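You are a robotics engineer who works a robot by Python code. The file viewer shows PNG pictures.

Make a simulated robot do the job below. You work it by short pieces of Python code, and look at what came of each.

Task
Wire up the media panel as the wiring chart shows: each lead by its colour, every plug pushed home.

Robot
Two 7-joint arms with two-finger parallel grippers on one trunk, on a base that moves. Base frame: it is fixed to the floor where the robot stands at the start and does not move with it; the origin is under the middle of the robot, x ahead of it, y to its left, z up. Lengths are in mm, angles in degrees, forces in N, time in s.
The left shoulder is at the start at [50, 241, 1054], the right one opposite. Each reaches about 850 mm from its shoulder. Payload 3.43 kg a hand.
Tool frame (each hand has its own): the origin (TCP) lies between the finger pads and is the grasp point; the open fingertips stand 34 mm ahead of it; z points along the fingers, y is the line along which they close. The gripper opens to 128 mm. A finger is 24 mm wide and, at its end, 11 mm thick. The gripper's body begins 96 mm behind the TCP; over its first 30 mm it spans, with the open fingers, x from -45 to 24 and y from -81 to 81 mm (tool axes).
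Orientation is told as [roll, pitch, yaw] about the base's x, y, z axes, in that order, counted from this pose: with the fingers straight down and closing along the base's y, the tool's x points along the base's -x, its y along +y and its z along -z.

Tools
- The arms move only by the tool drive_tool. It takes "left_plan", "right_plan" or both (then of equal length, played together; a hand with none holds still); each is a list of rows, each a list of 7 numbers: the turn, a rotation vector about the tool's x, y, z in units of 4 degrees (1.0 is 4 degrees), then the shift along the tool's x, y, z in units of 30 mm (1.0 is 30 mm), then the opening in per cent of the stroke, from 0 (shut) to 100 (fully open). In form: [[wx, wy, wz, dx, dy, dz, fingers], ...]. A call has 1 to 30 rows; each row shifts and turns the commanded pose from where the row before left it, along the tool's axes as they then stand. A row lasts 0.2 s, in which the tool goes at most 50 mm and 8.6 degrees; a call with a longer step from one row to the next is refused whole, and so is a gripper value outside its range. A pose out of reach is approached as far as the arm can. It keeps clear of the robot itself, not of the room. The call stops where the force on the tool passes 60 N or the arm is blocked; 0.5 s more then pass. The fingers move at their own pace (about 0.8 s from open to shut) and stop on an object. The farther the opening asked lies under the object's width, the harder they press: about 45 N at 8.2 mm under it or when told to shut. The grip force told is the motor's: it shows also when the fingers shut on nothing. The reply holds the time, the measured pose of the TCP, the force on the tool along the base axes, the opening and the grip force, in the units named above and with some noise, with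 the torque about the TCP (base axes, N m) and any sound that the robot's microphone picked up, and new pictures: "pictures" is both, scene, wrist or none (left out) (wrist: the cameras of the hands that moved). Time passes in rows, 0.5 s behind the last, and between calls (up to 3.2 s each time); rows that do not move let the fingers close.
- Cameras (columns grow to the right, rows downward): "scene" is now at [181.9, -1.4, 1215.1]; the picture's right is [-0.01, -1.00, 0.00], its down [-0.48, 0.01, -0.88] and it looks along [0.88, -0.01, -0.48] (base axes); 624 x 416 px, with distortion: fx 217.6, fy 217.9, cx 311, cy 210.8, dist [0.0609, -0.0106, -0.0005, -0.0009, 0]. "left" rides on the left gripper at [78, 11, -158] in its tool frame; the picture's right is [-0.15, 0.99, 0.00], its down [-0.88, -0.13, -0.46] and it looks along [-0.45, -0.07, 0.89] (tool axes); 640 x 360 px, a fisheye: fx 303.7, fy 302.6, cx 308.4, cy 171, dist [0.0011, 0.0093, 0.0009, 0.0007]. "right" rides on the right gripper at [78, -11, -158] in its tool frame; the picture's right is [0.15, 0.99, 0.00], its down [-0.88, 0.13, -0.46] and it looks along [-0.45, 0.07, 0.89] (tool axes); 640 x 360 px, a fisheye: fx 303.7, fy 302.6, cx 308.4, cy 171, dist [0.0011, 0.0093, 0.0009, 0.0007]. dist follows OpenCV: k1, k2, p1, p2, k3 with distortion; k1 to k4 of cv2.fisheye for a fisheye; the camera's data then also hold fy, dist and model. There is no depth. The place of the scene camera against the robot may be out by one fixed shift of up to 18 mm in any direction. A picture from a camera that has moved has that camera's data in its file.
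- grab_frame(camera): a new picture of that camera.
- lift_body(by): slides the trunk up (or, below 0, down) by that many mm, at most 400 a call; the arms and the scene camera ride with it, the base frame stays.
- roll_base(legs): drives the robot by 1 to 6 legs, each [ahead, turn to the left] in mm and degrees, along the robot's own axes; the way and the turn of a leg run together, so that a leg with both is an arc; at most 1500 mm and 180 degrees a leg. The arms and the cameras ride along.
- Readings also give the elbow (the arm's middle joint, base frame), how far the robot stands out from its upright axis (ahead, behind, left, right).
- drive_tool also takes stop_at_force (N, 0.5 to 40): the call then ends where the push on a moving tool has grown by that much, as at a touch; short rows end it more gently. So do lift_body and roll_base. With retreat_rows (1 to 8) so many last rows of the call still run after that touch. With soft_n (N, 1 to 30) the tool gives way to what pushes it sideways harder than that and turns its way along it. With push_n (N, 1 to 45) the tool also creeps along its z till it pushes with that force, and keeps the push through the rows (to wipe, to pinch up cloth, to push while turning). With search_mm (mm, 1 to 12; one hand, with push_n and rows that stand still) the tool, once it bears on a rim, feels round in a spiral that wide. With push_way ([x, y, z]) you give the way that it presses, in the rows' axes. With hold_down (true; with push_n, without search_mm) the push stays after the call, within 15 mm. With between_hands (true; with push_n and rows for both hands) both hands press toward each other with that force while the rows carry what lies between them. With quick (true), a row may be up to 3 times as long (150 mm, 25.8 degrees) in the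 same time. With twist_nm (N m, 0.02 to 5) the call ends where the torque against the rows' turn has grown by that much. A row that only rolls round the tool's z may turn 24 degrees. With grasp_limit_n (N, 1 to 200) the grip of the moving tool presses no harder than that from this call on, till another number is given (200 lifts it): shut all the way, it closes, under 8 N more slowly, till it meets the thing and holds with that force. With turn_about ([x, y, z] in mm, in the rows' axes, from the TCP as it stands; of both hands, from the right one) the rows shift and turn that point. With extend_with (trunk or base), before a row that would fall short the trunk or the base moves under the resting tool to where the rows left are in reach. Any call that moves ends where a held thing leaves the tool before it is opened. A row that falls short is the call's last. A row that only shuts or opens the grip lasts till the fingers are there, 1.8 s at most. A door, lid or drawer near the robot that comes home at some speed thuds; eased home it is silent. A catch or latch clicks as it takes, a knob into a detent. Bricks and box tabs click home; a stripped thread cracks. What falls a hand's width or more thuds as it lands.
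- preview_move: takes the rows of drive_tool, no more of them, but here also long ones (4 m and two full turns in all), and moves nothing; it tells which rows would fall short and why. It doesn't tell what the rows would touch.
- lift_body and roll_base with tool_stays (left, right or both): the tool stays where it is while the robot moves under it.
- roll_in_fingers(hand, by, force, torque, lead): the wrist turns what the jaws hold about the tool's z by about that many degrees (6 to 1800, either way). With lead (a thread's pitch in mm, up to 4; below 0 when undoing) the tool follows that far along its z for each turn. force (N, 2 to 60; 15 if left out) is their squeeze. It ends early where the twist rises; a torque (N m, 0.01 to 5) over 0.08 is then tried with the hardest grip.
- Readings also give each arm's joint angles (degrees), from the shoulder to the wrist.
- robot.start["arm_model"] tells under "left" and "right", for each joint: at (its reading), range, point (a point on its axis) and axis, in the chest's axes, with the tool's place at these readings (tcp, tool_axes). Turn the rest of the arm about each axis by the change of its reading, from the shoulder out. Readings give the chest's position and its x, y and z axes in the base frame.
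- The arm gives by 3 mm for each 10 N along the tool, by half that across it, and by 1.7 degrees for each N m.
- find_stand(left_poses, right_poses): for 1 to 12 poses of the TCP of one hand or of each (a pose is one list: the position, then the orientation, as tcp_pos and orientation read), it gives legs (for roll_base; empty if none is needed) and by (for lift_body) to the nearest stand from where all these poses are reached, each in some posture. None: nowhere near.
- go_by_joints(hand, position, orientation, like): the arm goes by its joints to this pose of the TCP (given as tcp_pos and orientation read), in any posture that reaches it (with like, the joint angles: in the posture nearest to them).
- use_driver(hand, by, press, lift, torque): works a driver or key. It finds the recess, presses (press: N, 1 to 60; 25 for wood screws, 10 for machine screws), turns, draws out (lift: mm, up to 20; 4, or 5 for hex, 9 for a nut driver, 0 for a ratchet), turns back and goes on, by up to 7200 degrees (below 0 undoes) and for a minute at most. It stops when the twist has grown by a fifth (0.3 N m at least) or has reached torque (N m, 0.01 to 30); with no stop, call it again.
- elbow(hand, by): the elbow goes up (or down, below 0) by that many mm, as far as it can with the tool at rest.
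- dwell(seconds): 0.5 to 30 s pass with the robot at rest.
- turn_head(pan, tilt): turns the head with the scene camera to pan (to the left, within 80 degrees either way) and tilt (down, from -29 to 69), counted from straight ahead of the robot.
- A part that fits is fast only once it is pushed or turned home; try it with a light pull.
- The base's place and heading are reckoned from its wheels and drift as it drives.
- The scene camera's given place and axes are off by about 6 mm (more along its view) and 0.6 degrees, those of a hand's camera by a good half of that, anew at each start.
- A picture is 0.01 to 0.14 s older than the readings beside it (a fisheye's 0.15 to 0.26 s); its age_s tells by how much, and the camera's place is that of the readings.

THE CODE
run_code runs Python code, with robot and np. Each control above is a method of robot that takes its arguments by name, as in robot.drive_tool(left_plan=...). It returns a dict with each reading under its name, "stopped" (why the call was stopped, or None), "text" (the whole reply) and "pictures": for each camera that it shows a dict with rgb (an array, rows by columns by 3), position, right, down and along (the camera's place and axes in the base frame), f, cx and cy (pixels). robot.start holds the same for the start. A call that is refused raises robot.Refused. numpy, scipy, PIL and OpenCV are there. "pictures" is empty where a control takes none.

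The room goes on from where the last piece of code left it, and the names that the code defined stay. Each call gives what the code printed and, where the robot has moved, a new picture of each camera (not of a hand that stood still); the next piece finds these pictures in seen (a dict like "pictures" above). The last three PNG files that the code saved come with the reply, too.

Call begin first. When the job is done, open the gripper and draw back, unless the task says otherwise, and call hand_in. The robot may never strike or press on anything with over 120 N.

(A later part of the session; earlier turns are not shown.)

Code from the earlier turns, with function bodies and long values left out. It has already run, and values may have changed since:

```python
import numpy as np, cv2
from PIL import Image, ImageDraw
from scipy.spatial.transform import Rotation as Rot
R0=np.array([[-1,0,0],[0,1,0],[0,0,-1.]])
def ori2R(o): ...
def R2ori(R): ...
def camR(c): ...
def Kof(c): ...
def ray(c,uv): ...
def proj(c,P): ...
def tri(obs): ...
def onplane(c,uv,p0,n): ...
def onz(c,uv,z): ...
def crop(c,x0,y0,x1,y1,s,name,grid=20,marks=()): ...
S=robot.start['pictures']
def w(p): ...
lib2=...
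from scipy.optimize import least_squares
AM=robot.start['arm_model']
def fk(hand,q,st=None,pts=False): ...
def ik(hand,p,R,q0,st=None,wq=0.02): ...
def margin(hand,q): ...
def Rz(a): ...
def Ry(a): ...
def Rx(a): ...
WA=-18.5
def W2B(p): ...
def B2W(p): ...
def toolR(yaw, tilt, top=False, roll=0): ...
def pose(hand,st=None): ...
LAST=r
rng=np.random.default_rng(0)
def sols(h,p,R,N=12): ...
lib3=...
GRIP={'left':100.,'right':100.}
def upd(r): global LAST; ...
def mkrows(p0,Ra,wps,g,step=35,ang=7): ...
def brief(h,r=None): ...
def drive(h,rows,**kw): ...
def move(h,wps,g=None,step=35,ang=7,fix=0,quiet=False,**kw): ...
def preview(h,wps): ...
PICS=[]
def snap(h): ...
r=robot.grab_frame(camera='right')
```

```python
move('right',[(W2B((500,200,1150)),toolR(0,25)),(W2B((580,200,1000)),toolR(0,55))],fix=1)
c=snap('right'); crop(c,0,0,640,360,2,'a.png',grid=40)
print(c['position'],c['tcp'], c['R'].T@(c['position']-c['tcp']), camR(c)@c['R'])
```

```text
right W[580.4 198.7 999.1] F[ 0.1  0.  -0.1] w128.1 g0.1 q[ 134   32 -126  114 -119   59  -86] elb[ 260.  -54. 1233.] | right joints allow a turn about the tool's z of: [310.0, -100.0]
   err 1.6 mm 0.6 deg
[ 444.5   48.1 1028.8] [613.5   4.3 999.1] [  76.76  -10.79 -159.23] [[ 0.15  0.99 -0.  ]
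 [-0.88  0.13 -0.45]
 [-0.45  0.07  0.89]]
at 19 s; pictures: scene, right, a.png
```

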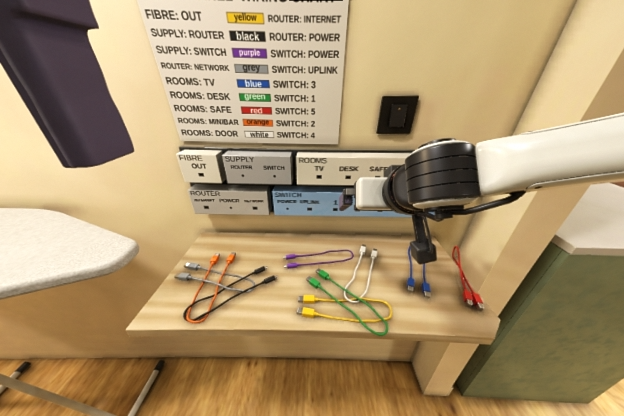

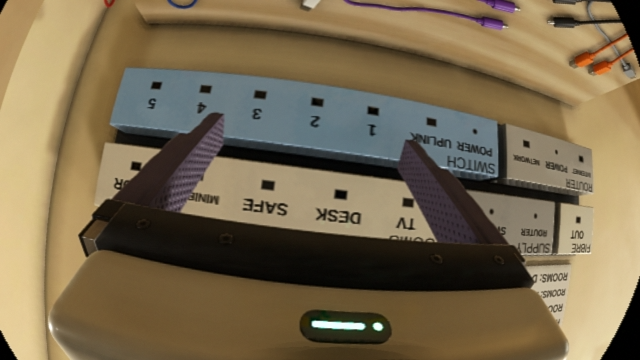

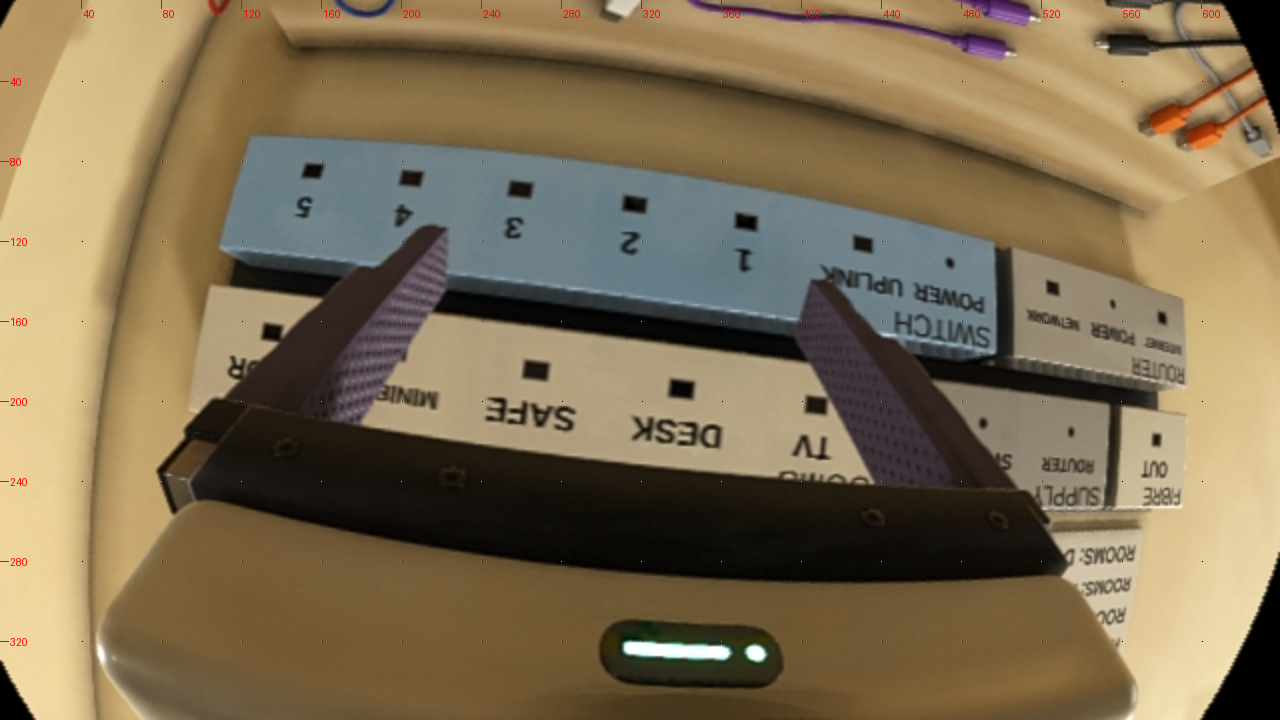

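```python
def settle(s=0.6):
    return upd(robot.dwell(seconds=s))
PAN={'right':[], 'left':[]}
def look(h,pw,R,lst=None,g=None):
    move(h,[(W2B(pw),R)],g=g,quiet=True); settle(); c=snap(h)
    print(c['id'],B2W(c['tcp']),c['R'].T@(c['position']-c['tcp']),LAST[h+'_joint angles'])
    if lst is not None: lst.append(c)
    return c
L=PAN['right']
look('right',(580,200,1000),toolR(0,55),L)
look('right',(630,100,990),toolR(0,50),L)
look('right',(630,200,1050),toolR(0,55),L)
look('right',(630,330,1040),toolR(10,55),L)
look('right',(600,250,1020),toolR(35,50),L)
c=look('right',(560,200,900),toolR(0,0))
crop(c,120,0,520,250,3,'a.png')
c=look('right',(540,60,880),toolR(0,0))
crop(c,120,0,520,250,3,'b.png')
```

```text
1 [ 581.25  200.07 1000.3 ] [  78.78  -11.48 -159.4 ] [133.9, 32.5, -126.0, 114.7, -120.0, 59.4, -84.4]
2 [628.26  98.65 989.4 ] [  76.74  -12.73 -158.77] [127.9, 46.8, -123.7, 104.4, -114.0, 53.5, -109.9]
right W[ 633.   201.7 1053.3] F[-0.7  0.1  0.2] w128.1 g0.1 q[ 129   31 -116   99 -112   61 -102] elb[ 275.  -49. 1220.] | right joints allow a turn about the tool's z of: [320.0, -70.0]
   err 4.8 mm 0.5 deg
3 [ 633.05  202.22 1053.3 ] [  78.01  -11.97 -158.33] [128.9, 31.2, -116.3, 98.8, -111.8, 60.9, -101.8]
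right W[ 625.8  328.9 1036.4] F[ 0.6  0.4 -0.4] w128.1 g0.0 q[ 124   16 -113   92 -112   57 -100] elb[ 307.   29. 1219.] | right joints allow a turn about the tool's z of: [310.0, -80.0]
   err 5.7 mm 0.2 deg
4 [ 625.76  328.64 1036.2 ] [  76.92  -11.39 -159.17] [124.3, 16.6, -112.8, 91.9, -112.0, 57.3, -100.3]
right W[ 604.1  252.8 1020.5] F[-0.6 -0.   1. ] w128.1 g0.0 q[ 123   40 -112   99  -90   41 -148] elb[ 268.  -90. 1181.] | right joints allow a turn about the tool's z of: [320.0, -20.0]
   err 5.0 mm 0.4 deg
5 [ 604.12  252.43 1020.3 ] [  76.47  -11.02 -161.67] [122.8, 40.2, -112.0, 99.1, -90.0, 41.2, -148.1]
6 [558.96 197.99 899.9 ] [  76.45  -12.43 -158.18] [114.4, 20.6, -117.5, 68.6, -61.9, 82.4, -137.5]
7 [540.46  59.78 880.  ] [  76.49  -13.6  -158.26] [117.1, 40.0, -122.9, 78.9, -66.7, 80.4, -147.2]
at 32 s; pictures: scene, right, a.png, b.png
```

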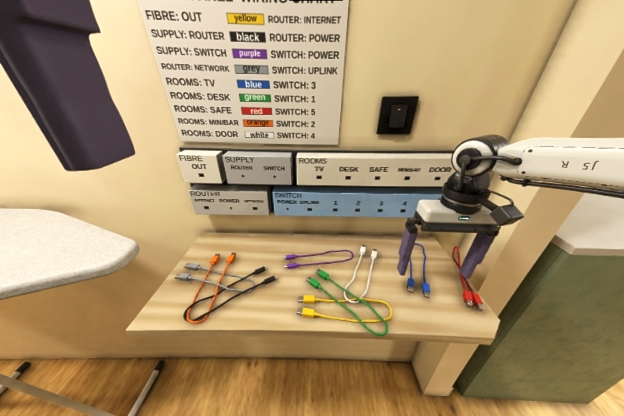

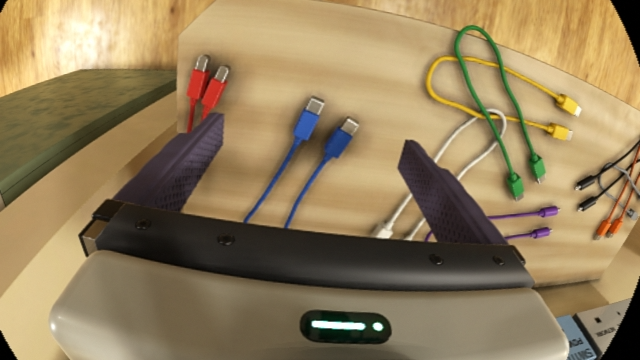

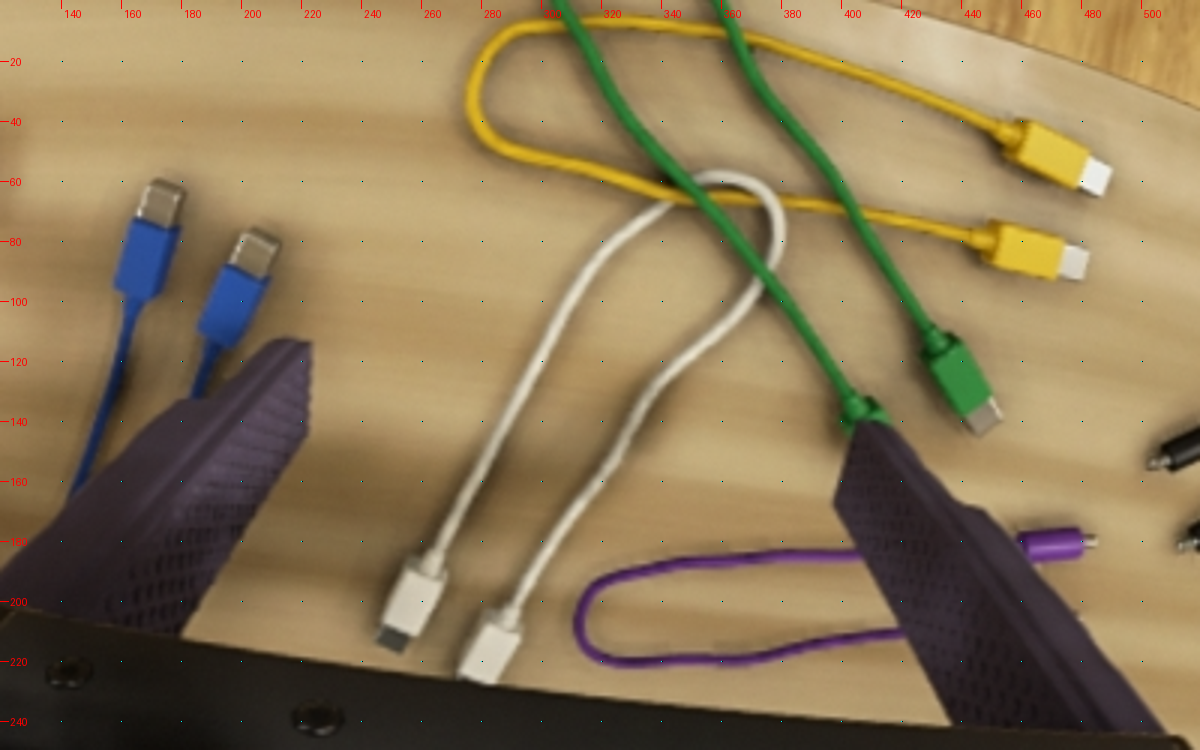

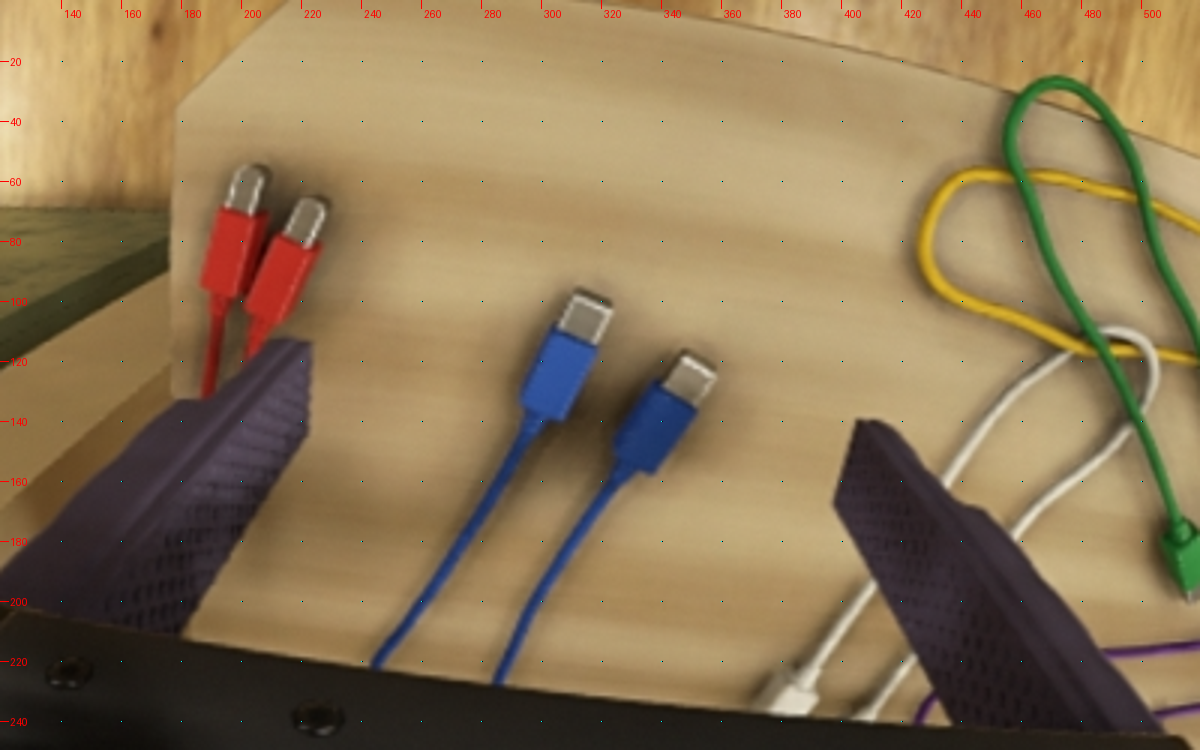

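```python
for i in range(5):
    r=settle(0.5); c=snap('right')
    T,RT=fk('right',r['right_joint angles'])
    print(r['right_tcp_pos'],r['right_orientation'],c['position'],c['along'].round(4).tolist(),T,R2ori(RT),r['chest position'])
p0,Ra=pose('right')
for d in ([0,0,-1],[0,0,-1],[1,0,0],[-1,0,0],[0,1,0],[0,-1,0],[0,0,1]):
    r=drive('right',[[0,0,0,*map(float,d),100]],pictures='wrist'); c=r['pictures']['right']; p,R=pose('right')
    print(d,Ra.T@(p-p0),r['right_orientation'],R.T@(c['position']-p),r['chest position'])
```

```text
[531.6, -114.7, 880.0] [0.1, -0.1, -18.5] [ 454.3 -103.5 1038.2] [0.4479, -0.078, -0.8908] [ 531.96 -115.52  881.33] [  0.12   0.02 -18.39] [96.7, 316.2, 1055.9]
[531.6, -114.7, 880.0] [0.1, -0.1, -18.5] [ 454.3 -103.5 1038.1] [0.4478, -0.0779, -0.8908] [ 531.96 -115.52  881.33] [  0.12   0.02 -18.39] [96.7, 316.2, 1055.9]
[531.6, -114.7, 880.0] [0.1, -0.1, -18.5] [ 454.3 -103.5 1038.1] [0.4478, -0.0779, -0.8908] [ 531.96 -115.52  881.33] [  0.12   0.02 -18.39] [96.7, 316.2, 1055.9]
[531.6, -114.7, 880.0] [0.1, -0.1, -18.5] [ 454.3 -103.5 1038.1] [0.4478, -0.078, -0.8908] [ 531.96 -115.52  881.33] [  0.12   0.02 -18.39] [96.7, 316.2, 1055.9]
[531.5, -114.7, 880.0] [0.1, -0.1, -18.5] [ 454.3 -103.5 1038.1] [0.4478, -0.078, -0.8908] [ 531.96 -115.52  881.33] [  0.12   0.02 -18.39] [96.7, 316.2, 1055.9]
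[0, 0, -1] [ -1.29  -2.38 -30.5 ] [0.2, -0.1, -18.5] [  77.88  -10.72 -160.07] [96.8, 316.1, 1055.8]
[0, 0, -1] [  1.06  -3.34 -62.01] [0.1, -0.1, -18.5] [  77.85  -11.1  -157.96] [96.8, 316.1, 1055.8]
[1, 0, 0] [ 32.78  -1.83 -60.06] [0.0, -0.2, -18.5] [  75.9   -11.66 -158.97] [95.3, 316.5, 1053.1]
[-1, 0, 0] [  3.56  -1.23 -59.91] [0.1, 0.4, -18.4] [  77.53  -11.44 -159.78] [95.0, 316.4, 1053.1]
[0, 1, 0] [  2.17  29.92 -59.65] [-0.1, 0.2, -18.5] [  78.02  -11.43 -158.21] [95.1, 316.4, 1053.1]
[0, -1, 0] [  2.77  -1.07 -61.11] [0.1, 0.1, -18.5] [  75.24  -11.1  -158.89] [95.2, 316.8, 1052.9]
[0, 0, 1] [  1.3   -1.87 -32.21] [0.0, 0.3, -18.5] [  77.16  -10.46 -158.9 ] [95.0, 316.6, 1052.9]
at 39 s; pictures: scene, right
```

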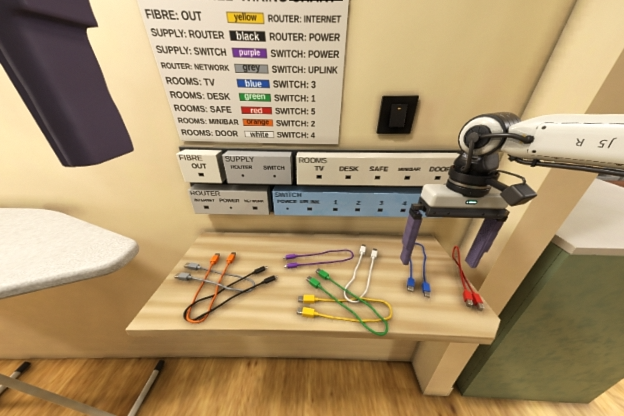

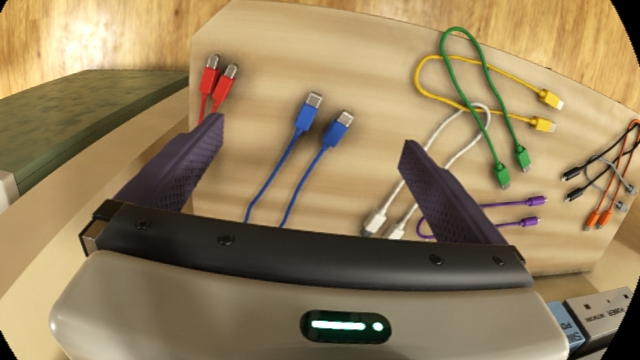

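```python
CT={}
for h in ('left','right'):
    c=S[h]; R=ori2R(robot.start[h+'_orientation']); print(h,(camR(c)@R).round(4).tolist(), R.T@(c['position']-np.array(robot.start[h+'_tcp_pos'])))
    m=AM[h]; Rm=np.array(m['tool_axes']).T; print('   ',(camR(c)@Rm).round(4).tolist(), Rm.T@(c['position']-np.array(m['tcp'])-np.array(robot.start['chest position'])))
c0=snap('right'); T0,RT0=fk('right',LAST['right_joint angles']); p0,Ra=pose('right')
for d in ([0,0,-1],[1,0,0],[-1,0,0],[0,1,0],[0,-1,0],[0,0,1],[0,0,0],[0.05,0,0],[0,0.05,0],[0,0,0.05],[-.05,-.05,-.05]):
    r=drive('right',[[0,0,0,*map(float,d),100]],pictures='wrist'); c=r['pictures']['right']; p,R=pose('right')
    T,RT=fk('right',r['right_joint angles'])
    print(d,Ra.T@(p-p0),'cam',Ra.T@(c['position']-c0['position']),np.degrees(Rot.from_matrix(camR(c).T@camR(c0)).as_rotvec()),'fk',Ra.T@(T-T0),np.degrees(Rot.from_matrix(RT@RT0.T).as_rotvec()))
```

```text
left [[-0.1456, 0.9893, 0.0011], [-0.8808, -0.1291, -0.4556], [-0.4506, -0.0673, 0.8902]] [  78.9   11.3 -158.4]
    [[-0.146, 0.9893, 0.0], [-0.8808, -0.13, -0.4553], [-0.4504, -0.0665, 0.8904]] [  78.06   11.86 -158.33]
right [[0.1466, 0.9892, 0.0024], [-0.8814, 0.1317, -0.4537], [-0.4491, 0.0644, 0.8912]] [  76.42  -11.72 -158.25]
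    [[0.1468, 0.9892, 0.0018], [-0.8807, 0.1315, -0.455], [-0.4503, 0.0652, 0.8905]] [  76.93  -10.96 -157.64]
[0, 0, -1] [ -0.79   2.85 -30.6 ] cam [  0.92   0.06 -30.8 ] [ 0.18 -0.1  -0.06] fk [ -0.54   0.47 -31.01] [ 0.02 -0.09  0.09]
[1, 0, 0] [ 27.07   1.01 -29.76] cam [ 29.03  -0.7  -29.65] [ 0.06 -0.27 -0.06] fk [ 25.74   0.64 -31.37] [-0.18 -0.21 -0.03]
[-1, 0, 0] [ -1.84   3.83 -28.11] cam [ -1.62   0.7  -28.41] [ 0.29  0.02 -0.02] fk [ -3.94   1.04 -29.27] [ 0.1   0.14 -0.08]
[0, 1, 0] [ -2.81  30.52 -31.02] cam [ -0.92  31.15 -29.81] [ 0.05 -0.11 -0.04] fk [ -4.67  30.53 -31.26] [-0.12 -0.04 -0.04]
[0, -1, 0] [ -3.1    1.93 -29.02] cam [ -2.25   0.38 -28.51] [ 0.21 -0.27 -0.06] fk [ -4.77   0.87 -29.12] [ 0.1  -0.08  0.1 ]
[0, 0, 1] [-2.17  0.19  3.79] cam [-1.38 -0.28  3.49] [ 0.11 -0.14 -0.17] fk [-3.99  0.24  2.77] [-0.01 -0.11 -0.06]
[0, 0, 0] [-2.24  0.    4.09] cam [-1.57 -0.54  3.79] [ 0.12 -0.13 -0.15] fk [-4.14  0.02  3.02] [ 0.01 -0.1  -0.06]
[0.05, 0, 0] [-0.39  1.39  3.2 ] cam [-0.24 -0.35  2.7 ] [ 0.1  -0.08 -0.08] fk [-1.64  0.12  2.  ] [-0.07 -0.07  0.03]
[0, 0.05, 0] [0.06 2.09 1.6 ] cam [1.25 1.58 2.81] [ 0.2   0.01 -0.01] fk [-1.7   1.25  2.38] [-0.04 -0.03 -0.05]
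[0, 0, 0.05] [-0.52  1.96  3.9 ] cam [0.33 1.68 4.1 ] [ 0.12  0.02 -0.19] fk [-1.8   1.47  3.23] [ 0.01 -0.03 -0.05]
[-0.05, -0.05, -0.05] [-1.78 -0.25  2.29] cam [ 0.72 -0.66  1.3 ] [ 0.12 -0.13 -0.03] fk [-2.74 -0.37  2.35] [-0.03 -0.01  0.09]
at 45 s; pictures: scene
```

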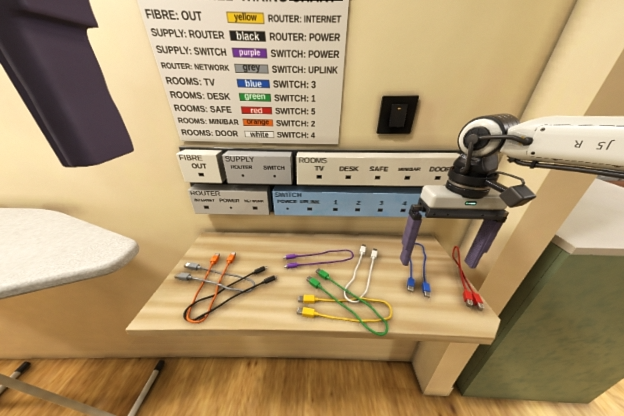

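```python
uv0=dict(s5=(156,85),s4=(205.5,89),s3=(260,94),s2=(317,102),s1=(373,110.5),uplink=(431,121.5),spower=(474.5,131),network=(526,143.5),rpower=(556,151.5),internet=(581,158.5),door=(136,165.5),safe=(267.5,185),desk=(340.5,194),tv=(408,202),sswitch=(491,211.5),srouter=(535,216),out=(578,220))
nB=W2B((1,0,0))
SK={k:B2W(onplane(PICS[0],v,nB*715,nB)) for k,v in uv0.items()}
SK['minibar']=(SK['door']+SK['safe'])/2
for k,v in SK.items(): print(k,v)
ims=[]
for c in PAN['right'][1:5]:
    ims.append(np.array(crop(c,0,0,640,270,1.5,None,grid=0,marks=[proj(c,W2B(v)) for v in SK.values()])))
Image.fromarray(np.vstack(ims[:2])).save('a.png'); Image.fromarray(np.vstack(ims[2:])).save('b.png')
```

```text
s5 [715.    23.02 906.1 ]
s4 [715.    85.23 905.92]
s3 [715.   147.23 904.74]
s2 [715.   209.95 904.88]
s1 [715.   273.38 903.85]
uplink [715.   346.49 903.27]
spower [715.   410.83 902.83]
network [715.   505.82 901.98]
rpower [715.   576.41 901.37]
internet [715.   648.6  900.61]
door [ 715.     21.61 1001.45]
safe [ 715.    170.33 1001.74]
desk [ 715.    246.08 1001.13]
tv [ 715.    322.5  1000.88]
sswitch [ 715.    440.87 1001.18]
srouter [ 715.    525.95 1001.21]
out [ 715.    637.8  1001.05]
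minibar [ 715.     95.97 1001.6 ]
at 45 s; pictures: a.png, b.png
```

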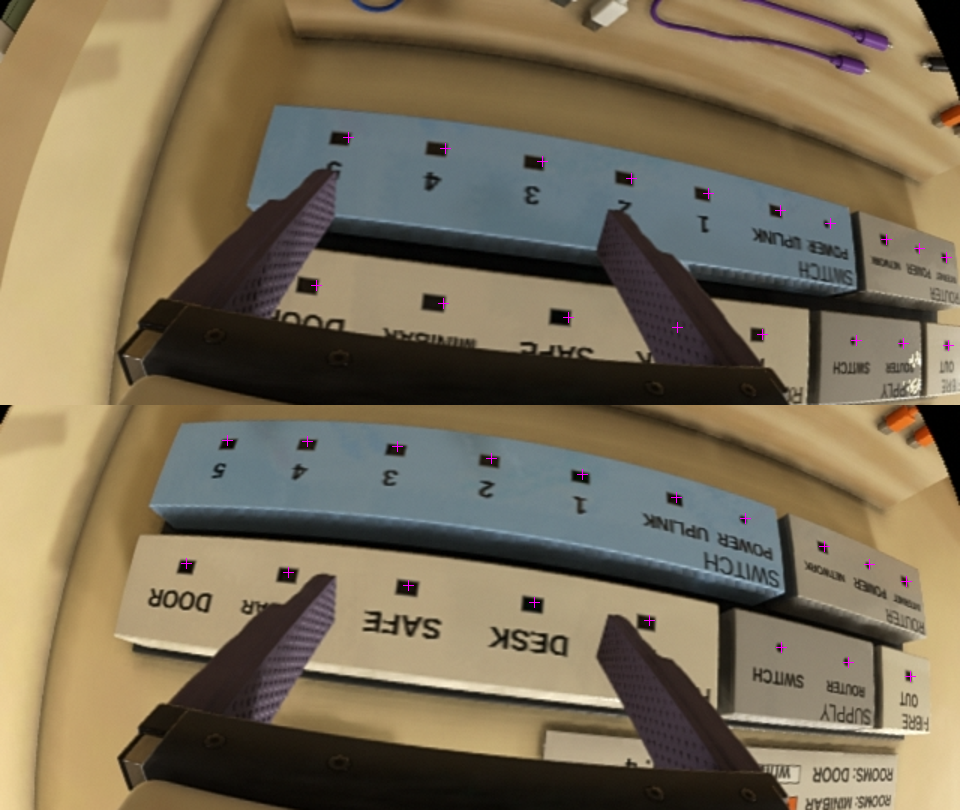

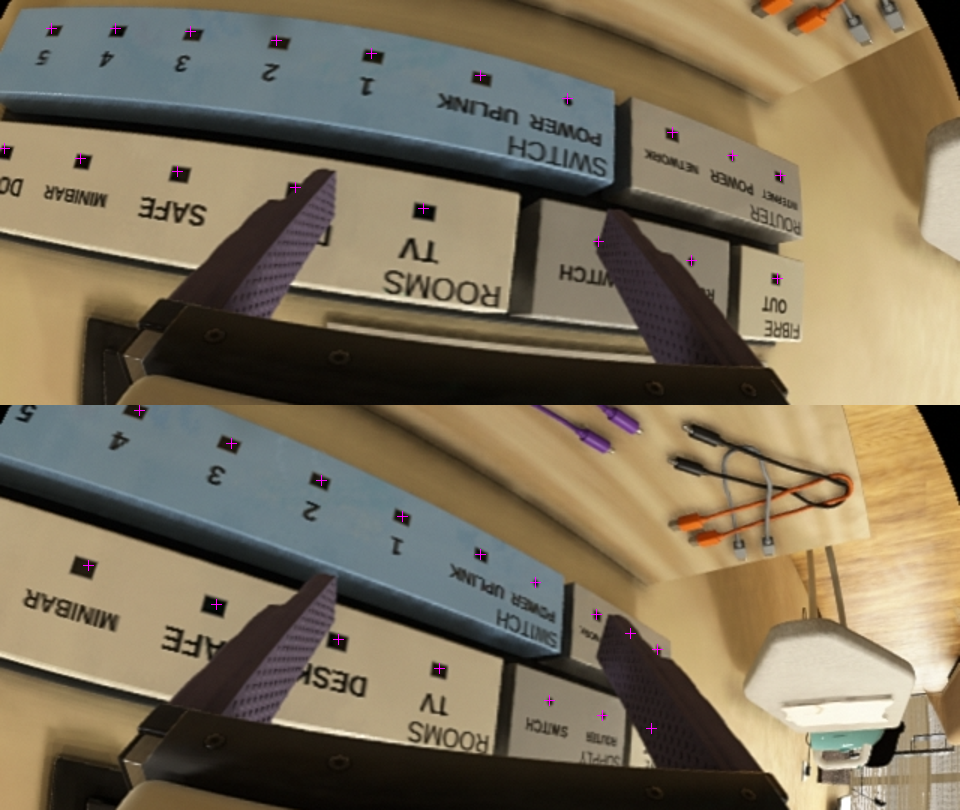

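```python
h='right'
move(h,[(W2B((540,200,1000)),toolR(0,30))],quiet=True)
R=toolR(0,30)
move(h,[(W2B((540,200,1000)),R@Rz(90))],quiet=True)
look(h,(600,200,1000),toolR(0,60)@Rz(90),L)
look(h,(600,200,980),toolR(0,70,True),L)
look(h,(630,100,940),toolR(0,75,True),L)
look(h,(640,300,920),toolR(0,75,True),L)
look(h,(640,420,930),toolR(20,75,True),L)
ims=[]
for c in L[-4:]:
    ims.append(np.array(crop(c,0,0,640,270,1.5,None,grid=0,marks=[proj(c,W2B(v)) for v in SK.values()])))
Image.fromarray(np.vstack(ims[:2])).save('a.png'); Image.fromarray(np.vstack(ims[2:])).save('b.png')
```

```text
right W[537.6 202.5 996.7] F[-0.3 -0.  -0.6] w128.1 g0.0 q[ 134   32 -118  102  -83   68 -112] elb[ 258.  -49. 1234.] | right joints allow a turn about the tool's z of: [290.0, -60.0]
   err 4.7 mm 0.4 deg
right W[ 541.3  200.1 1003.8] F[ 0.2 -0.6 -0.1] w128.1 g0.0 q[ 137   31 -122  101  -79   66  -25] elb[ 252.  -45. 1246.] | right joints allow a turn about the tool's z of: [200.0, -140.0]
   err 4.0 mm 0.6 deg
14 [ 599.02  200.22 1000.9 ] [  76.16  -11.95 -157.95] [130.1, 32.2, -125.5, 113.7, -129.2, 60.6, 9.5]
15 [600.16 199.65 979.3 ] [  77.01  -10.11 -158.09] [104.2, 40.4, -104.8, 118.6, -154.8, 75.6, 95.9]
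right W[620.3 135.8 952.2] F[0.2 0.1 0.3] w128.1 g0.2 q[ 130   33 -147  118 -164   58  127] elb[ 267.  -63. 1209.] | right hand out of reach, approached as far as the arm can: row 3 (row 3: joint 3, 5 at its end (1 is at the shoulder); short by 11.0 mm and 1.0 degrees) / right joints allow a turn about the tool's z of: [70.0, -300.0]
   err 39.1 mm 2.1 deg
16 [618.36 133.93 951.2 ] [  78.46  -10.65 -157.5 ] [129.8, 33.6, -146.8, 118.1, -164.2, 58.2, 127.2]
17 [639.89 299.63 922.  ] [  77.63  -11.   -158.95] [109.2, 11.7, -125.9, 99.7, -156.7, 72.8, 120.5]
right W[643.6 421.9 933.4] F[-0.3 -0.3  0. ] w128.1 g0.1 q[ 107    5 -123   90 -162   54  116] elb[ 348.   93. 1137.] | right joints allow a turn about the tool's z of: [60.0, -310.0]
   err 5.3 mm 0.4 deg
18 [643.33 422.04 932.2 ] [  78.24  -10.94 -157.74] [107.4, 4.7, -122.8, 89.8, -162.5, 54.0, 116.1]
at 62 s; pictures: scene, right, a.png, b.png
```

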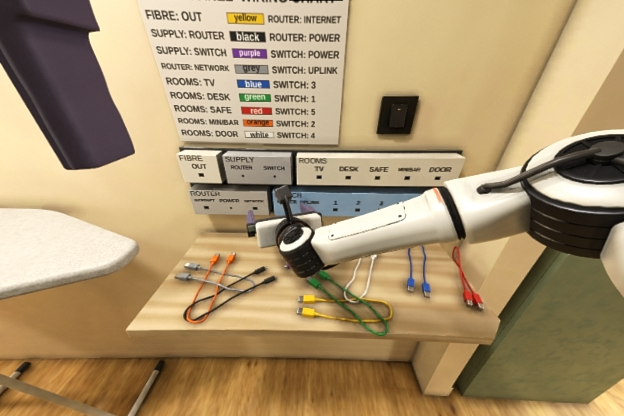

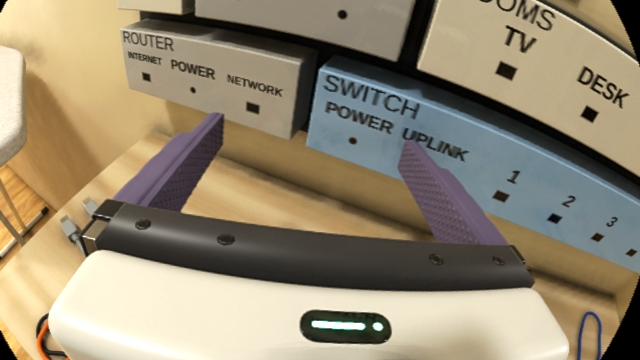

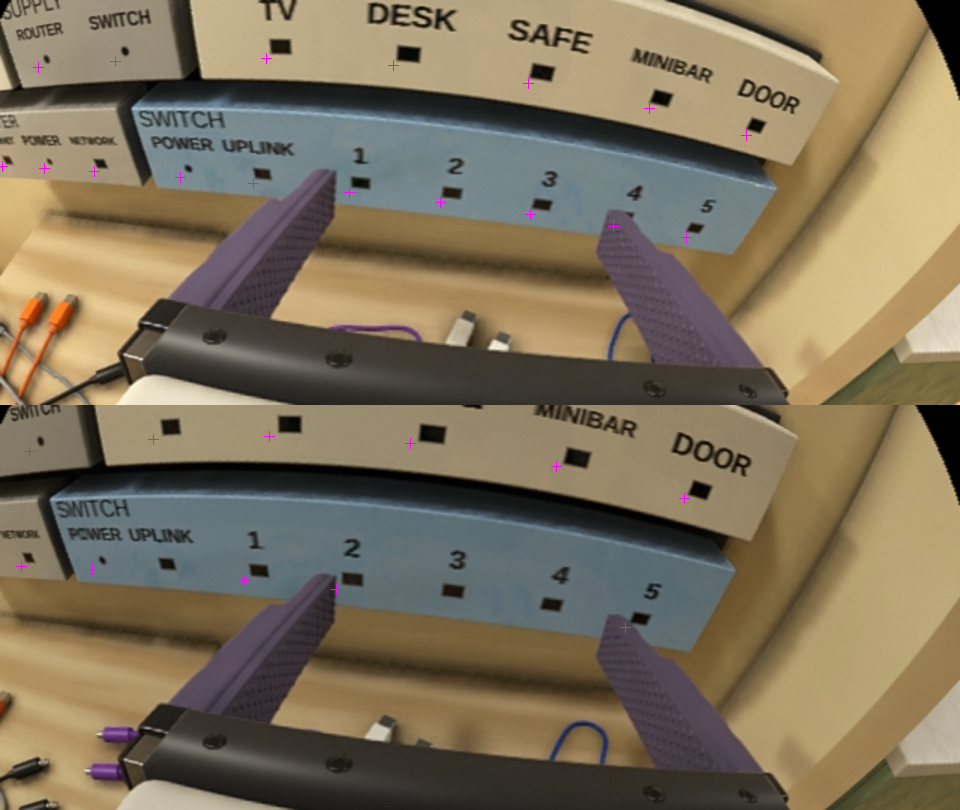

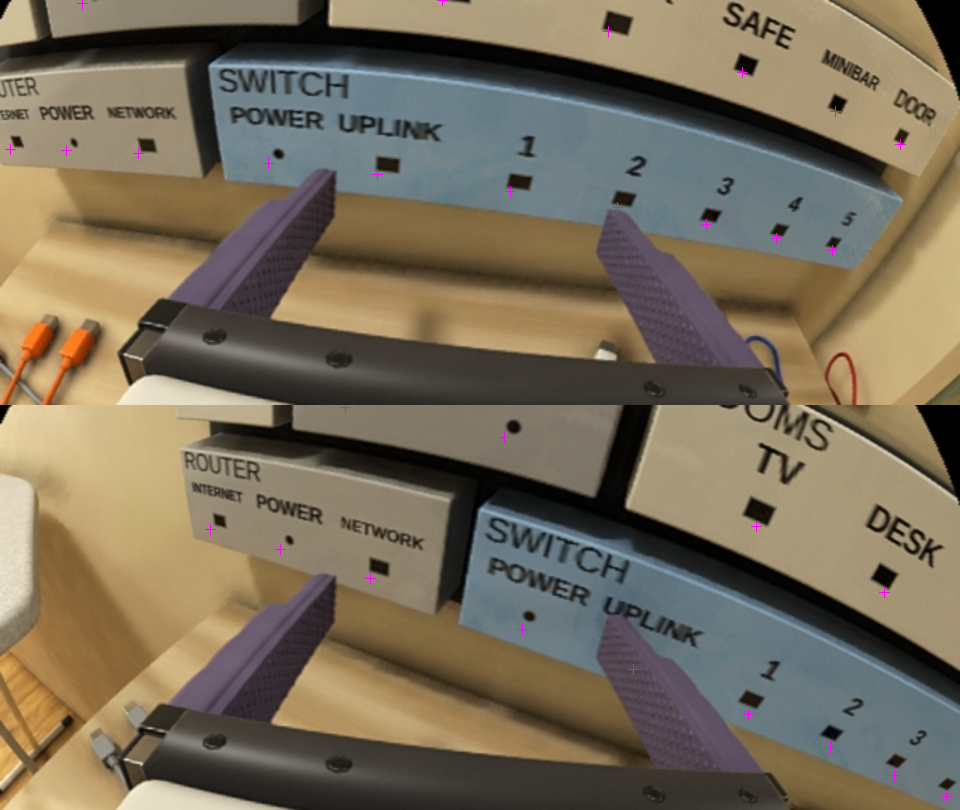

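```python
lib4=r'''
from scipy import ndimage as ndi
ROUND=('spower','rpower','sswitch','srouter')
def sock_area(c,k):
    P=SK[k]; hw,hh=((2.8,2.8) if k in ROUND else (6.3,4.6))
    q=proj(c,[W2B(P+np.array([0,a*hw,b*hh])) for a,b in ((-1,-1),(1,-1),(1,1),(-1,1))])
    A=abs(cv2.contourArea(q.astype(np.float32)))*(0.785 if k in ROUND else 1)
    return A,q
def blob(c,k,uv,rad=4):
    A,q=sock_area(c,k); im=c['rgb'].astype(float).mean(2); H,Wd=im.shape
    hs=int(np.ptp(q,axis=0).max()/2+rad+4); x,y=int(round(uv[0])),int(round(uv[1]))
    if x<4 or y<4 or x>Wd-5 or y>H-5: return None
    x0,y0=max(0,x-hs),max(0,y-hs); P=im[y0:y+hs+1,x0:x+hs+1]
    bg=np.percentile(P,65); lo=P.min()
    if bg-lo<35: return None
    lab,n=ndi.label(P<lo+0.5*(bg-lo)); best=None
    for i in range(1,n+1):
        m=lab==i; a=m.sum()
        if not (0.55*A-3<a<1.5*A+4): continue
        md=ndi.binary_dilation(m,iterations=2)
        if m[0].any() or m[-1].any() or m[:,0].any() or m[:,-1].any(): continue
        ring=ndi.binary_dilation(md,iterations=1)&~md
        b2=np.median(P[ring])
        if np.percentile(P[ring],8)<b2-0.25*(b2-lo): continue
        dk=np.percentile(P[m],70) if a>25 else lo
        wgt=np.clip((b2-P)/(b2-dk),0,1)*md; wgt[wgt<0.12]=0
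        yy,xx=np.mgrid[:P.shape[0],:P.shape[1]]
        cen=np.array([(wgt*xx).sum(),(wgt*yy).sum()])/wgt.sum()+[x0,y0]
        d=np.linalg.norm(cen-uv)
        if d<rad and (best is None or d<best[0]): best=(d,cen,wgt.sum()/A)
    return None if best is None else best[1]
def detect(c,rad=4,off=(0,0),skip=()):
    out={}
    for k,P in SK.items():
        if k in skip: continue
        Pb=W2B(P)
        if (Pb-c['position'])@c['along']<30: continue
        b=blob(c,k,proj(c,Pb)+off,rad)
        if b is not None: out[k]=b
    return out
def adj(c,x):
    # shift (mm) and turn (deg) in the camera's own axes
    R=camR(c); R2=(R.T@Rot.from_rotvec(np.radians(x[3:6])).as_matrix()).T
    d=dict(c); d['position']=c['position']+R.T@np.array(x[:3]); d['right'],d['down'],d['along']=R2
    return d
'''
open('lib4.py','w').write(lib4); exec(lib4)
def detect2(c):
    d=detect(c,rad=13)
    if len(d)<3: return {}
    off=np.median([d[k]-proj(c,W2B(SK[k])) for k in d],axis=0)
    return detect(c,rad=6,off=off)
DET={c['id']:detect2(c) for c in PAN['right']}
print({k:len(v) for k,v in DET.items()})
names=list(SK)
def ba(views,hands):
    nv=len(views)
    def unpack(x):
        return {h:x[6*i:6*i+6] for i,h in enumerate(hands)},x[6*len(hands):6*len(hands)+54].reshape(18,3),x[6*len(hands)+54:].reshape(nv,6)
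    def f(x):
        E,P,D=unpack(x); res=[]
        for h in hands: res+=[E[h][:3]/4,E[h][3:]/0.4]
        for c,dd in zip(views,D):
            cc=adj(c,E[c['hand']]+dd); ks=list(DET[c['id']])
            if ks:
                e=proj(cc,P[[names.index(k) for k in ks]]@Rz(WA).T)-np.array([DET[c['id']][k] for k in ks]); res.append(e.ravel()/0.25)
            res+=[dd[:3]/0.8,dd[3:]/0.12]
        return np.concatenate(res)
    x0=np.r_[np.zeros(6*len(hands)),np.array([SK[k] for k in names]).ravel(),np.zeros(6*nv)]
    s=least_squares(f,x0,loss='soft_l1',f_scale=2)
    E,P,D=unpack(s.x)
    for c,dd in zip(views,D):
        cc=adj(c,E[c['hand']]+dd); ks=list(DET[c['id']])
        e=proj(cc,P[[names.index(k) for k in ks]]@Rz(WA).T)-np.array([DET[c['id']][k] for k in ks])
        print(c['id'],len(ks),'rms %.2f max %.2f'%(np.sqrt((e**2).mean()),abs(e).max()),dd)
    return E,P,D
E,P,D=ba(PAN['right'],['right'])
print(E)
for k,p in zip(names,P): print(k,p)
```

```text
<string>:28: RuntimeWarning: invalid value encountered in divide
{1: 15, 2: 17, 3: 17, 4: 15, 5: 11, 14: 7, 15: 16, 16: 13, 17: 14, 18: 11}
1 15 rms 0.06 max 0.18 [-0.63  0.56  0.09 -0.06  0.06 -0.01]
2 17 rms 0.04 max 0.10 [ 0.25 -0.23 -0.31  0.08 -0.05  0.01]
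3 17 rms 0.04 max 0.12 [-0.11  0.64 -0.6  -0.01 -0.12  0.02]
4 15 rms 0.04 max 0.09 [ 0.39 -0.25  0.63  0.01  0.03 -0.  ]
5 11 rms 0.06 max 0.13 [-0.48 -0.93  0.7  -0.03 -0.    0.06]
14 7 rms 0.04 max 0.08 [ 0.27 -0.18 -0.48  0.02  0.05  0.02]
15 16 rms 0.06 max 0.17 [ 0.08  0.3  -0.09 -0.01  0.04  0.03]
16 13 rms 0.05 max 0.12 [ 0.03  0.28 -0.1   0.01  0.   -0.11]
17 14 rms 0.03 max 0.07 [-0.13 -0.67  0.28  0.01  0.    0.01]
18 11 rms 0.03 max 0.06 [ 0.15  0.54 -0.25 -0.02 -0.03 -0.04]
{'right': array([-3.69,  3.77, -5.  ,  0.1 , -0.  ,  0.04])}
s5 [724.58  10.72 904.83]
s4 [723.53  75.81 904.9 ]
s3 [722.6  140.82 904.84]
s2 [721.86 205.89 904.8 ]
s1 [720.88 271.03 904.77]
uplink [719.76 346.18 904.8 ]
spower [718.91 411.45 904.73]
network [717.61 506.74 904.72]
rpower [716.63 577.1  904.68]
internet [715.81 647.52 904.6 ]
door [ 724.31    8.79 1005.02]
safe [ 722.13  164.77 1005.03]
desk [ 721.28  242.82 1004.99]
tv [ 720.18  321.07 1005.  ]
sswitch [ 718.33  441.32 1005.03]
srouter [ 717.22  526.78 1005.06]
out [ 715.77  637.43 1005.13]
minibar [ 723.28   86.77 1005.03]
at 62 s; pictures: none, as the robot has not moved
```

```python
# redefine wall frame so that the panel is square
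PB=P@Rz(WA).T
A=np.c_[P[:,1],np.ones(18)]; k=np.linalg.lstsq(A,P[:,0],rcond=None)[0]
WA=WA-np.degrees(np.arctan(k[0])); print('WA',WA)
SK={k:B2W(p) for k,p in zip(names,PB)}
print({k:v for k,v in SK.items()})
ECAM=dict(E)
h='right'
move(h,[(W2B((560,250,1020)),toolR(0,45,True)),(W2B((520,120,1080)),toolR(0,30)@Rz(90)),(W2B((470,60,1100)),toolR(0,25))])
h='left'; L=PAN['left']
move(h,[(W2B((480,520,1170)),toolR(0,25))])
look(h,(590,500,1000),toolR(0,55),L)
look(h,(630,600,1000),toolR(0,52),L)
look(h,(630,480,1050),toolR(0,55),L)
look(h,(630,360,1040),toolR(-10,55),L)
look(h,(600,430,1020),toolR(-35,50),L)
brief('left')
```

```text
WA -17.71403664583635
{'s5': array([724.66,   0.78, 904.83]), 's4': array([724.5 ,  65.87, 904.9 ]), 's3': array([724.46, 130.89, 904.84]), 's2': array([724.61, 195.97, 904.8 ]), 's1': array([724.53, 261.12, 904.77]), 'uplink': array([724.44, 336.27, 904.8 ]), 'spower': array([724.49, 401.55, 904.73]), 'network': array([724.5 , 496.85, 904.72]), 'rpower': array([724.48, 567.22, 904.68]), 'internet': array([724.63, 637.64, 904.6 ]), 'door': array([ 724.36,   -1.15, 1005.02]), 'safe': array([ 724.32,  154.85, 1005.03]), 'desk': array([ 724.54,  232.9 , 1004.99]), 'tv': array([ 724.52,  311.16, 1005.  ]), 'sswitch': array([ 724.32,  431.43, 1005.03]), 'srouter': array([ 724.38,  516.9 , 1005.06]), 'out': array([ 724.44,  627.55, 1005.13]), 'minibar': array([ 724.4 ,   76.84, 1005.03])}
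right W[ 472.6   56.9 1099.3] F[ 0.6 -0.8  0. ] w128.1 g0.0 q[ 143   54 -108  102  -74   92 -134] elb[ 180. -145. 1208.] | right joints allow a turn about the tool's z of: [310.0, -40.0]
   err 4.1 mm 0.4 deg
left W[ 479.7  519.  1170.9] F[ 0.3 -0.3  0.5] w128.4 g0.1 q[ 149   32 -111   85  -62   90 -133] elb[ 186.  725. 1284.] | left joints allow a turn about the tool's z of: [40.0, -320.0]
   err 1.4 mm 0.3 deg
left W[591.5 502.3 997.9] F[ 0.3 -0.1  0.2] w128.4 g0.0 q[ 131   36 -125  113 -121   56  -91] elb[ 239.  746. 1219.] | left joints allow a turn about the tool's z of: [90.0, -320.0]
   err 3.5 mm 0.2 deg
19 [592.05 502.25 998.3 ] [  77.73   11.81 -159.83] [131.4, 36.0, -124.9, 112.5, -121.0, 55.9, -91.2]
20 [ 630.95  598.03 1001.8 ] [  78.64   12.98 -158.37] [129.1, 47.1, -125.1, 102.1, -112.2, 48.6, -114.7]
21 [ 630.73  480.07 1048.9 ] [  79.49   12.48 -158.65] [129.3, 30.5, -117.4, 98.7, -111.3, 57.5, -103.2]
22 [ 628.11  359.46 1040.1 ] [  78.73   13.03 -159.08] [125.5, 17.0, -113.4, 92.2, -110.7, 54.3, -102.7]
23 [ 598.45  429.97 1022.4 ] [  79.     12.24 -157.98] [121.9, 39.9, -111.2, 98.6, -87.0, 40.0, -152.5]
left W[ 598.4  430.  1022.4] F[-1.1  0.2  0. ] w128.4 g0.0 q[ 122   40 -111   99  -87   40 -152] elb[ 256.  760. 1182.]
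at 80 s; pictures: scene, right, left
```

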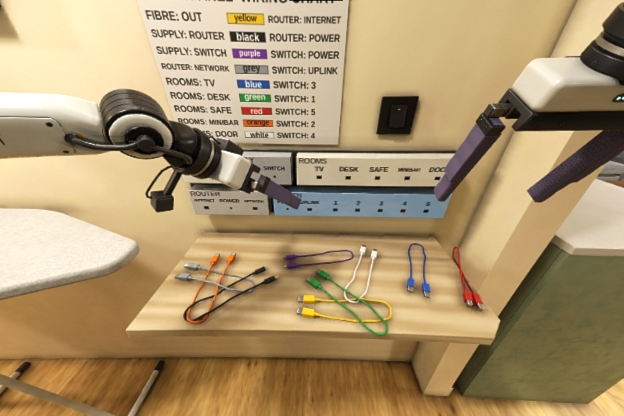

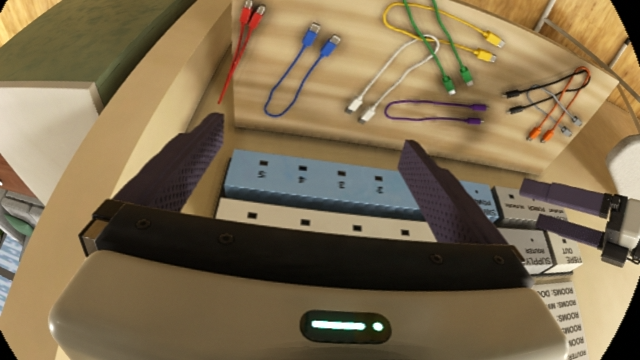

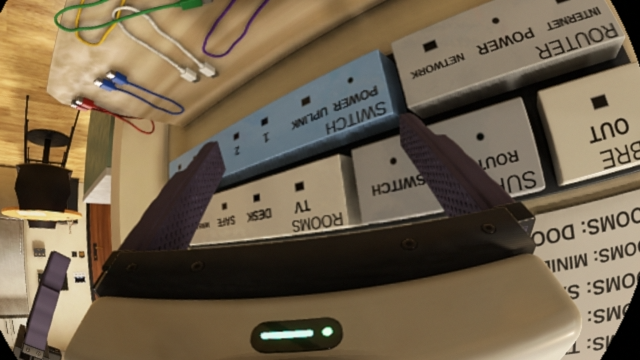

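```python
h='left'
move(h,[(W2B((560,480,1020)),toolR(0,45))],quiet=True)
look(h,(600,480,1000),toolR(0,60)@Rz(-90),L)
look(h,(610,480,980),toolR(0,65,True),L)
look(h,(640,560,950),toolR(0,60,True),L)
look(h,(640,380,940),toolR(-10,70,True),L)
look(h,(640,260,940),toolR(-20,70,True),L)
for c in L: DET[c['id']]=detect2(c)
E,P,D=ba(PAN['right']+PAN['left'],['right','left'])
print(E)
for k,p in zip(names,P): print(k,p)
```

```text
24 [599.83 479.54 998.4 ] [  76.41   11.52 -158.76] [116.1, 37.0, -108.9, 112.5, -133.2, 67.6, -1.6]
25 [609.42 479.77 981.1 ] [  77.32   11.8  -157.44] [94.3, 39.8, -89.8, 113.5, -149.0, 74.5, 81.0]
left W[643.4 557.3 946.7] F[-0.3  0.3  0.5] w128.4 g0.1 q[  93   49  -91  106 -143   61   71] elb[ 258.  798. 1064.] | left joints allow a turn about the tool's z of: [280.0, -140.0]
   err 5.5 mm 0.3 deg
26 [643.41 557.08 946.9 ] [  77.45    9.16 -160.67] [93.0, 48.8, -91.3, 106.4, -142.8, 61.6, 71.3]
27 [639.06 380.38 940.4 ] [  77.12   10.1  -159.32] [87.5, 27.1, -92.5, 103.2, -162.4, 66.0, 83.9]
left W[639.3 262.7 941.8] F[ 0.4 -1.1  0.4] w128.4 g0.0 q[  86   12  -92   91 -162   59   80] elb[ 349.  625. 1037.] | left joints allow a turn about the tool's z of: [310.0, -100.0]
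   err 3.3 mm 0.1 deg
28 [639.26 262.76 941.6 ] [  77.94   12.05 -158.68] [86.2, 12.5, -91.6, 91.0, -161.6, 58.7, 80.1]
1 15 rms 0.05 max 0.16 [-0.55  0.42 -0.02 -0.04  0.08 -0.  ]
2 17 rms 0.05 max 0.13 [ 0.24 -0.23 -0.31  0.07 -0.03  0.02]
3 17 rms 0.05 max 0.12 [ 0.13  0.51 -0.65 -0.   -0.09  0.02]
4 15 rms 0.04 max 0.10 [ 0.66 -0.6   0.54  0.05  0.06  0.01]
5 11 rms 0.06 max 0.12 [-0.38 -1.2   0.63  0.01  0.01  0.07]
14 7 rms 0.05 max 0.10 [ 0.16 -0.37 -0.56  0.03  0.04  0.01]
15 16 rms 0.06 max 0.17 [-0.06  0.41 -0.06 -0.03  0.03  0.02]
16 13 rms 0.05 max 0.14 [-0.02  0.32 -0.09  0.01 -0.01 -0.12]
17 14 rms 0.03 max 0.07 [-0.24 -0.32  0.37 -0.02 -0.02  0.  ]
18 11 rms 0.04 max 0.09 [-0.06  1.18 -0.02 -0.07 -0.06 -0.04]
19 16 rms 0.05 max 0.13 [ 0.7  -0.73 -0.31  0.04 -0.02  0.05]
20 13 rms 0.04 max 0.07 [ 0.11  0.08 -0.26 -0.01 -0.09 -0.04]
21 18 rms 0.05 max 0.11 [ 0.04  1.02 -0.04 -0.03  0.01  0.04]
22 16 rms 0.04 max 0.11 [-0.89  1.18  0.3  -0.08  0.02  0.  ]
23 12 rms 0.06 max 0.13 [ 0.25 -0.05  0.07 -0.07  0.11 -0.09]
24 6 rms 0.05 max 0.08 [-0.48 -0.28 -0.3   0.01 -0.04 -0.01]
25 15 rms 0.06 max 0.14 [-0.35  0.35 -0.41 -0.03  0.02 -0.04]
26 10 rms 0.07 max 0.15 [ 0.79 -0.64  0.6   0.03  0.02  0.1 ]
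27 13 rms 0.05 max 0.11 [ 0.42 -0.01  0.37  0.05  0.05 -0.03]
28 11 rms 0.05 max 0.10 [-0.62 -0.61 -0.16  0.05 -0.06  0.04]
{'right': array([-3.79,  3.74, -4.69,  0.11,  0.04, -0.1 ]), 'left': array([-0.2 ,  1.7 , -4.4 , -0.27,  0.03,  0.19])}
s5 [725.2    0.79 904.83]
s4 [725.02  65.9  904.72]
s3 [724.9  130.96 904.49]
s2 [724.93 196.09 904.31]
s1 [724.67 261.27 904.19]
uplink [724.53 336.47 904.02]
spower [724.33 401.69 903.89]
network [724.2  496.98 903.67]
rpower [723.96 567.24 903.55]
internet [723.94 637.53 903.33]
door [ 725.06   -0.97 1005.03]
safe [ 724.74  155.17 1004.7 ]
desk [ 724.75  233.29 1004.5 ]
tv [ 724.55  311.53 1004.34]
sswitch [ 724.27  431.9  1004.08]
srouter [ 724.05  517.24 1003.96]
out [ 723.84  627.64 1003.75]
minibar [ 724.97   77.09 1004.87]
at 94 s; pictures: scene, left
```

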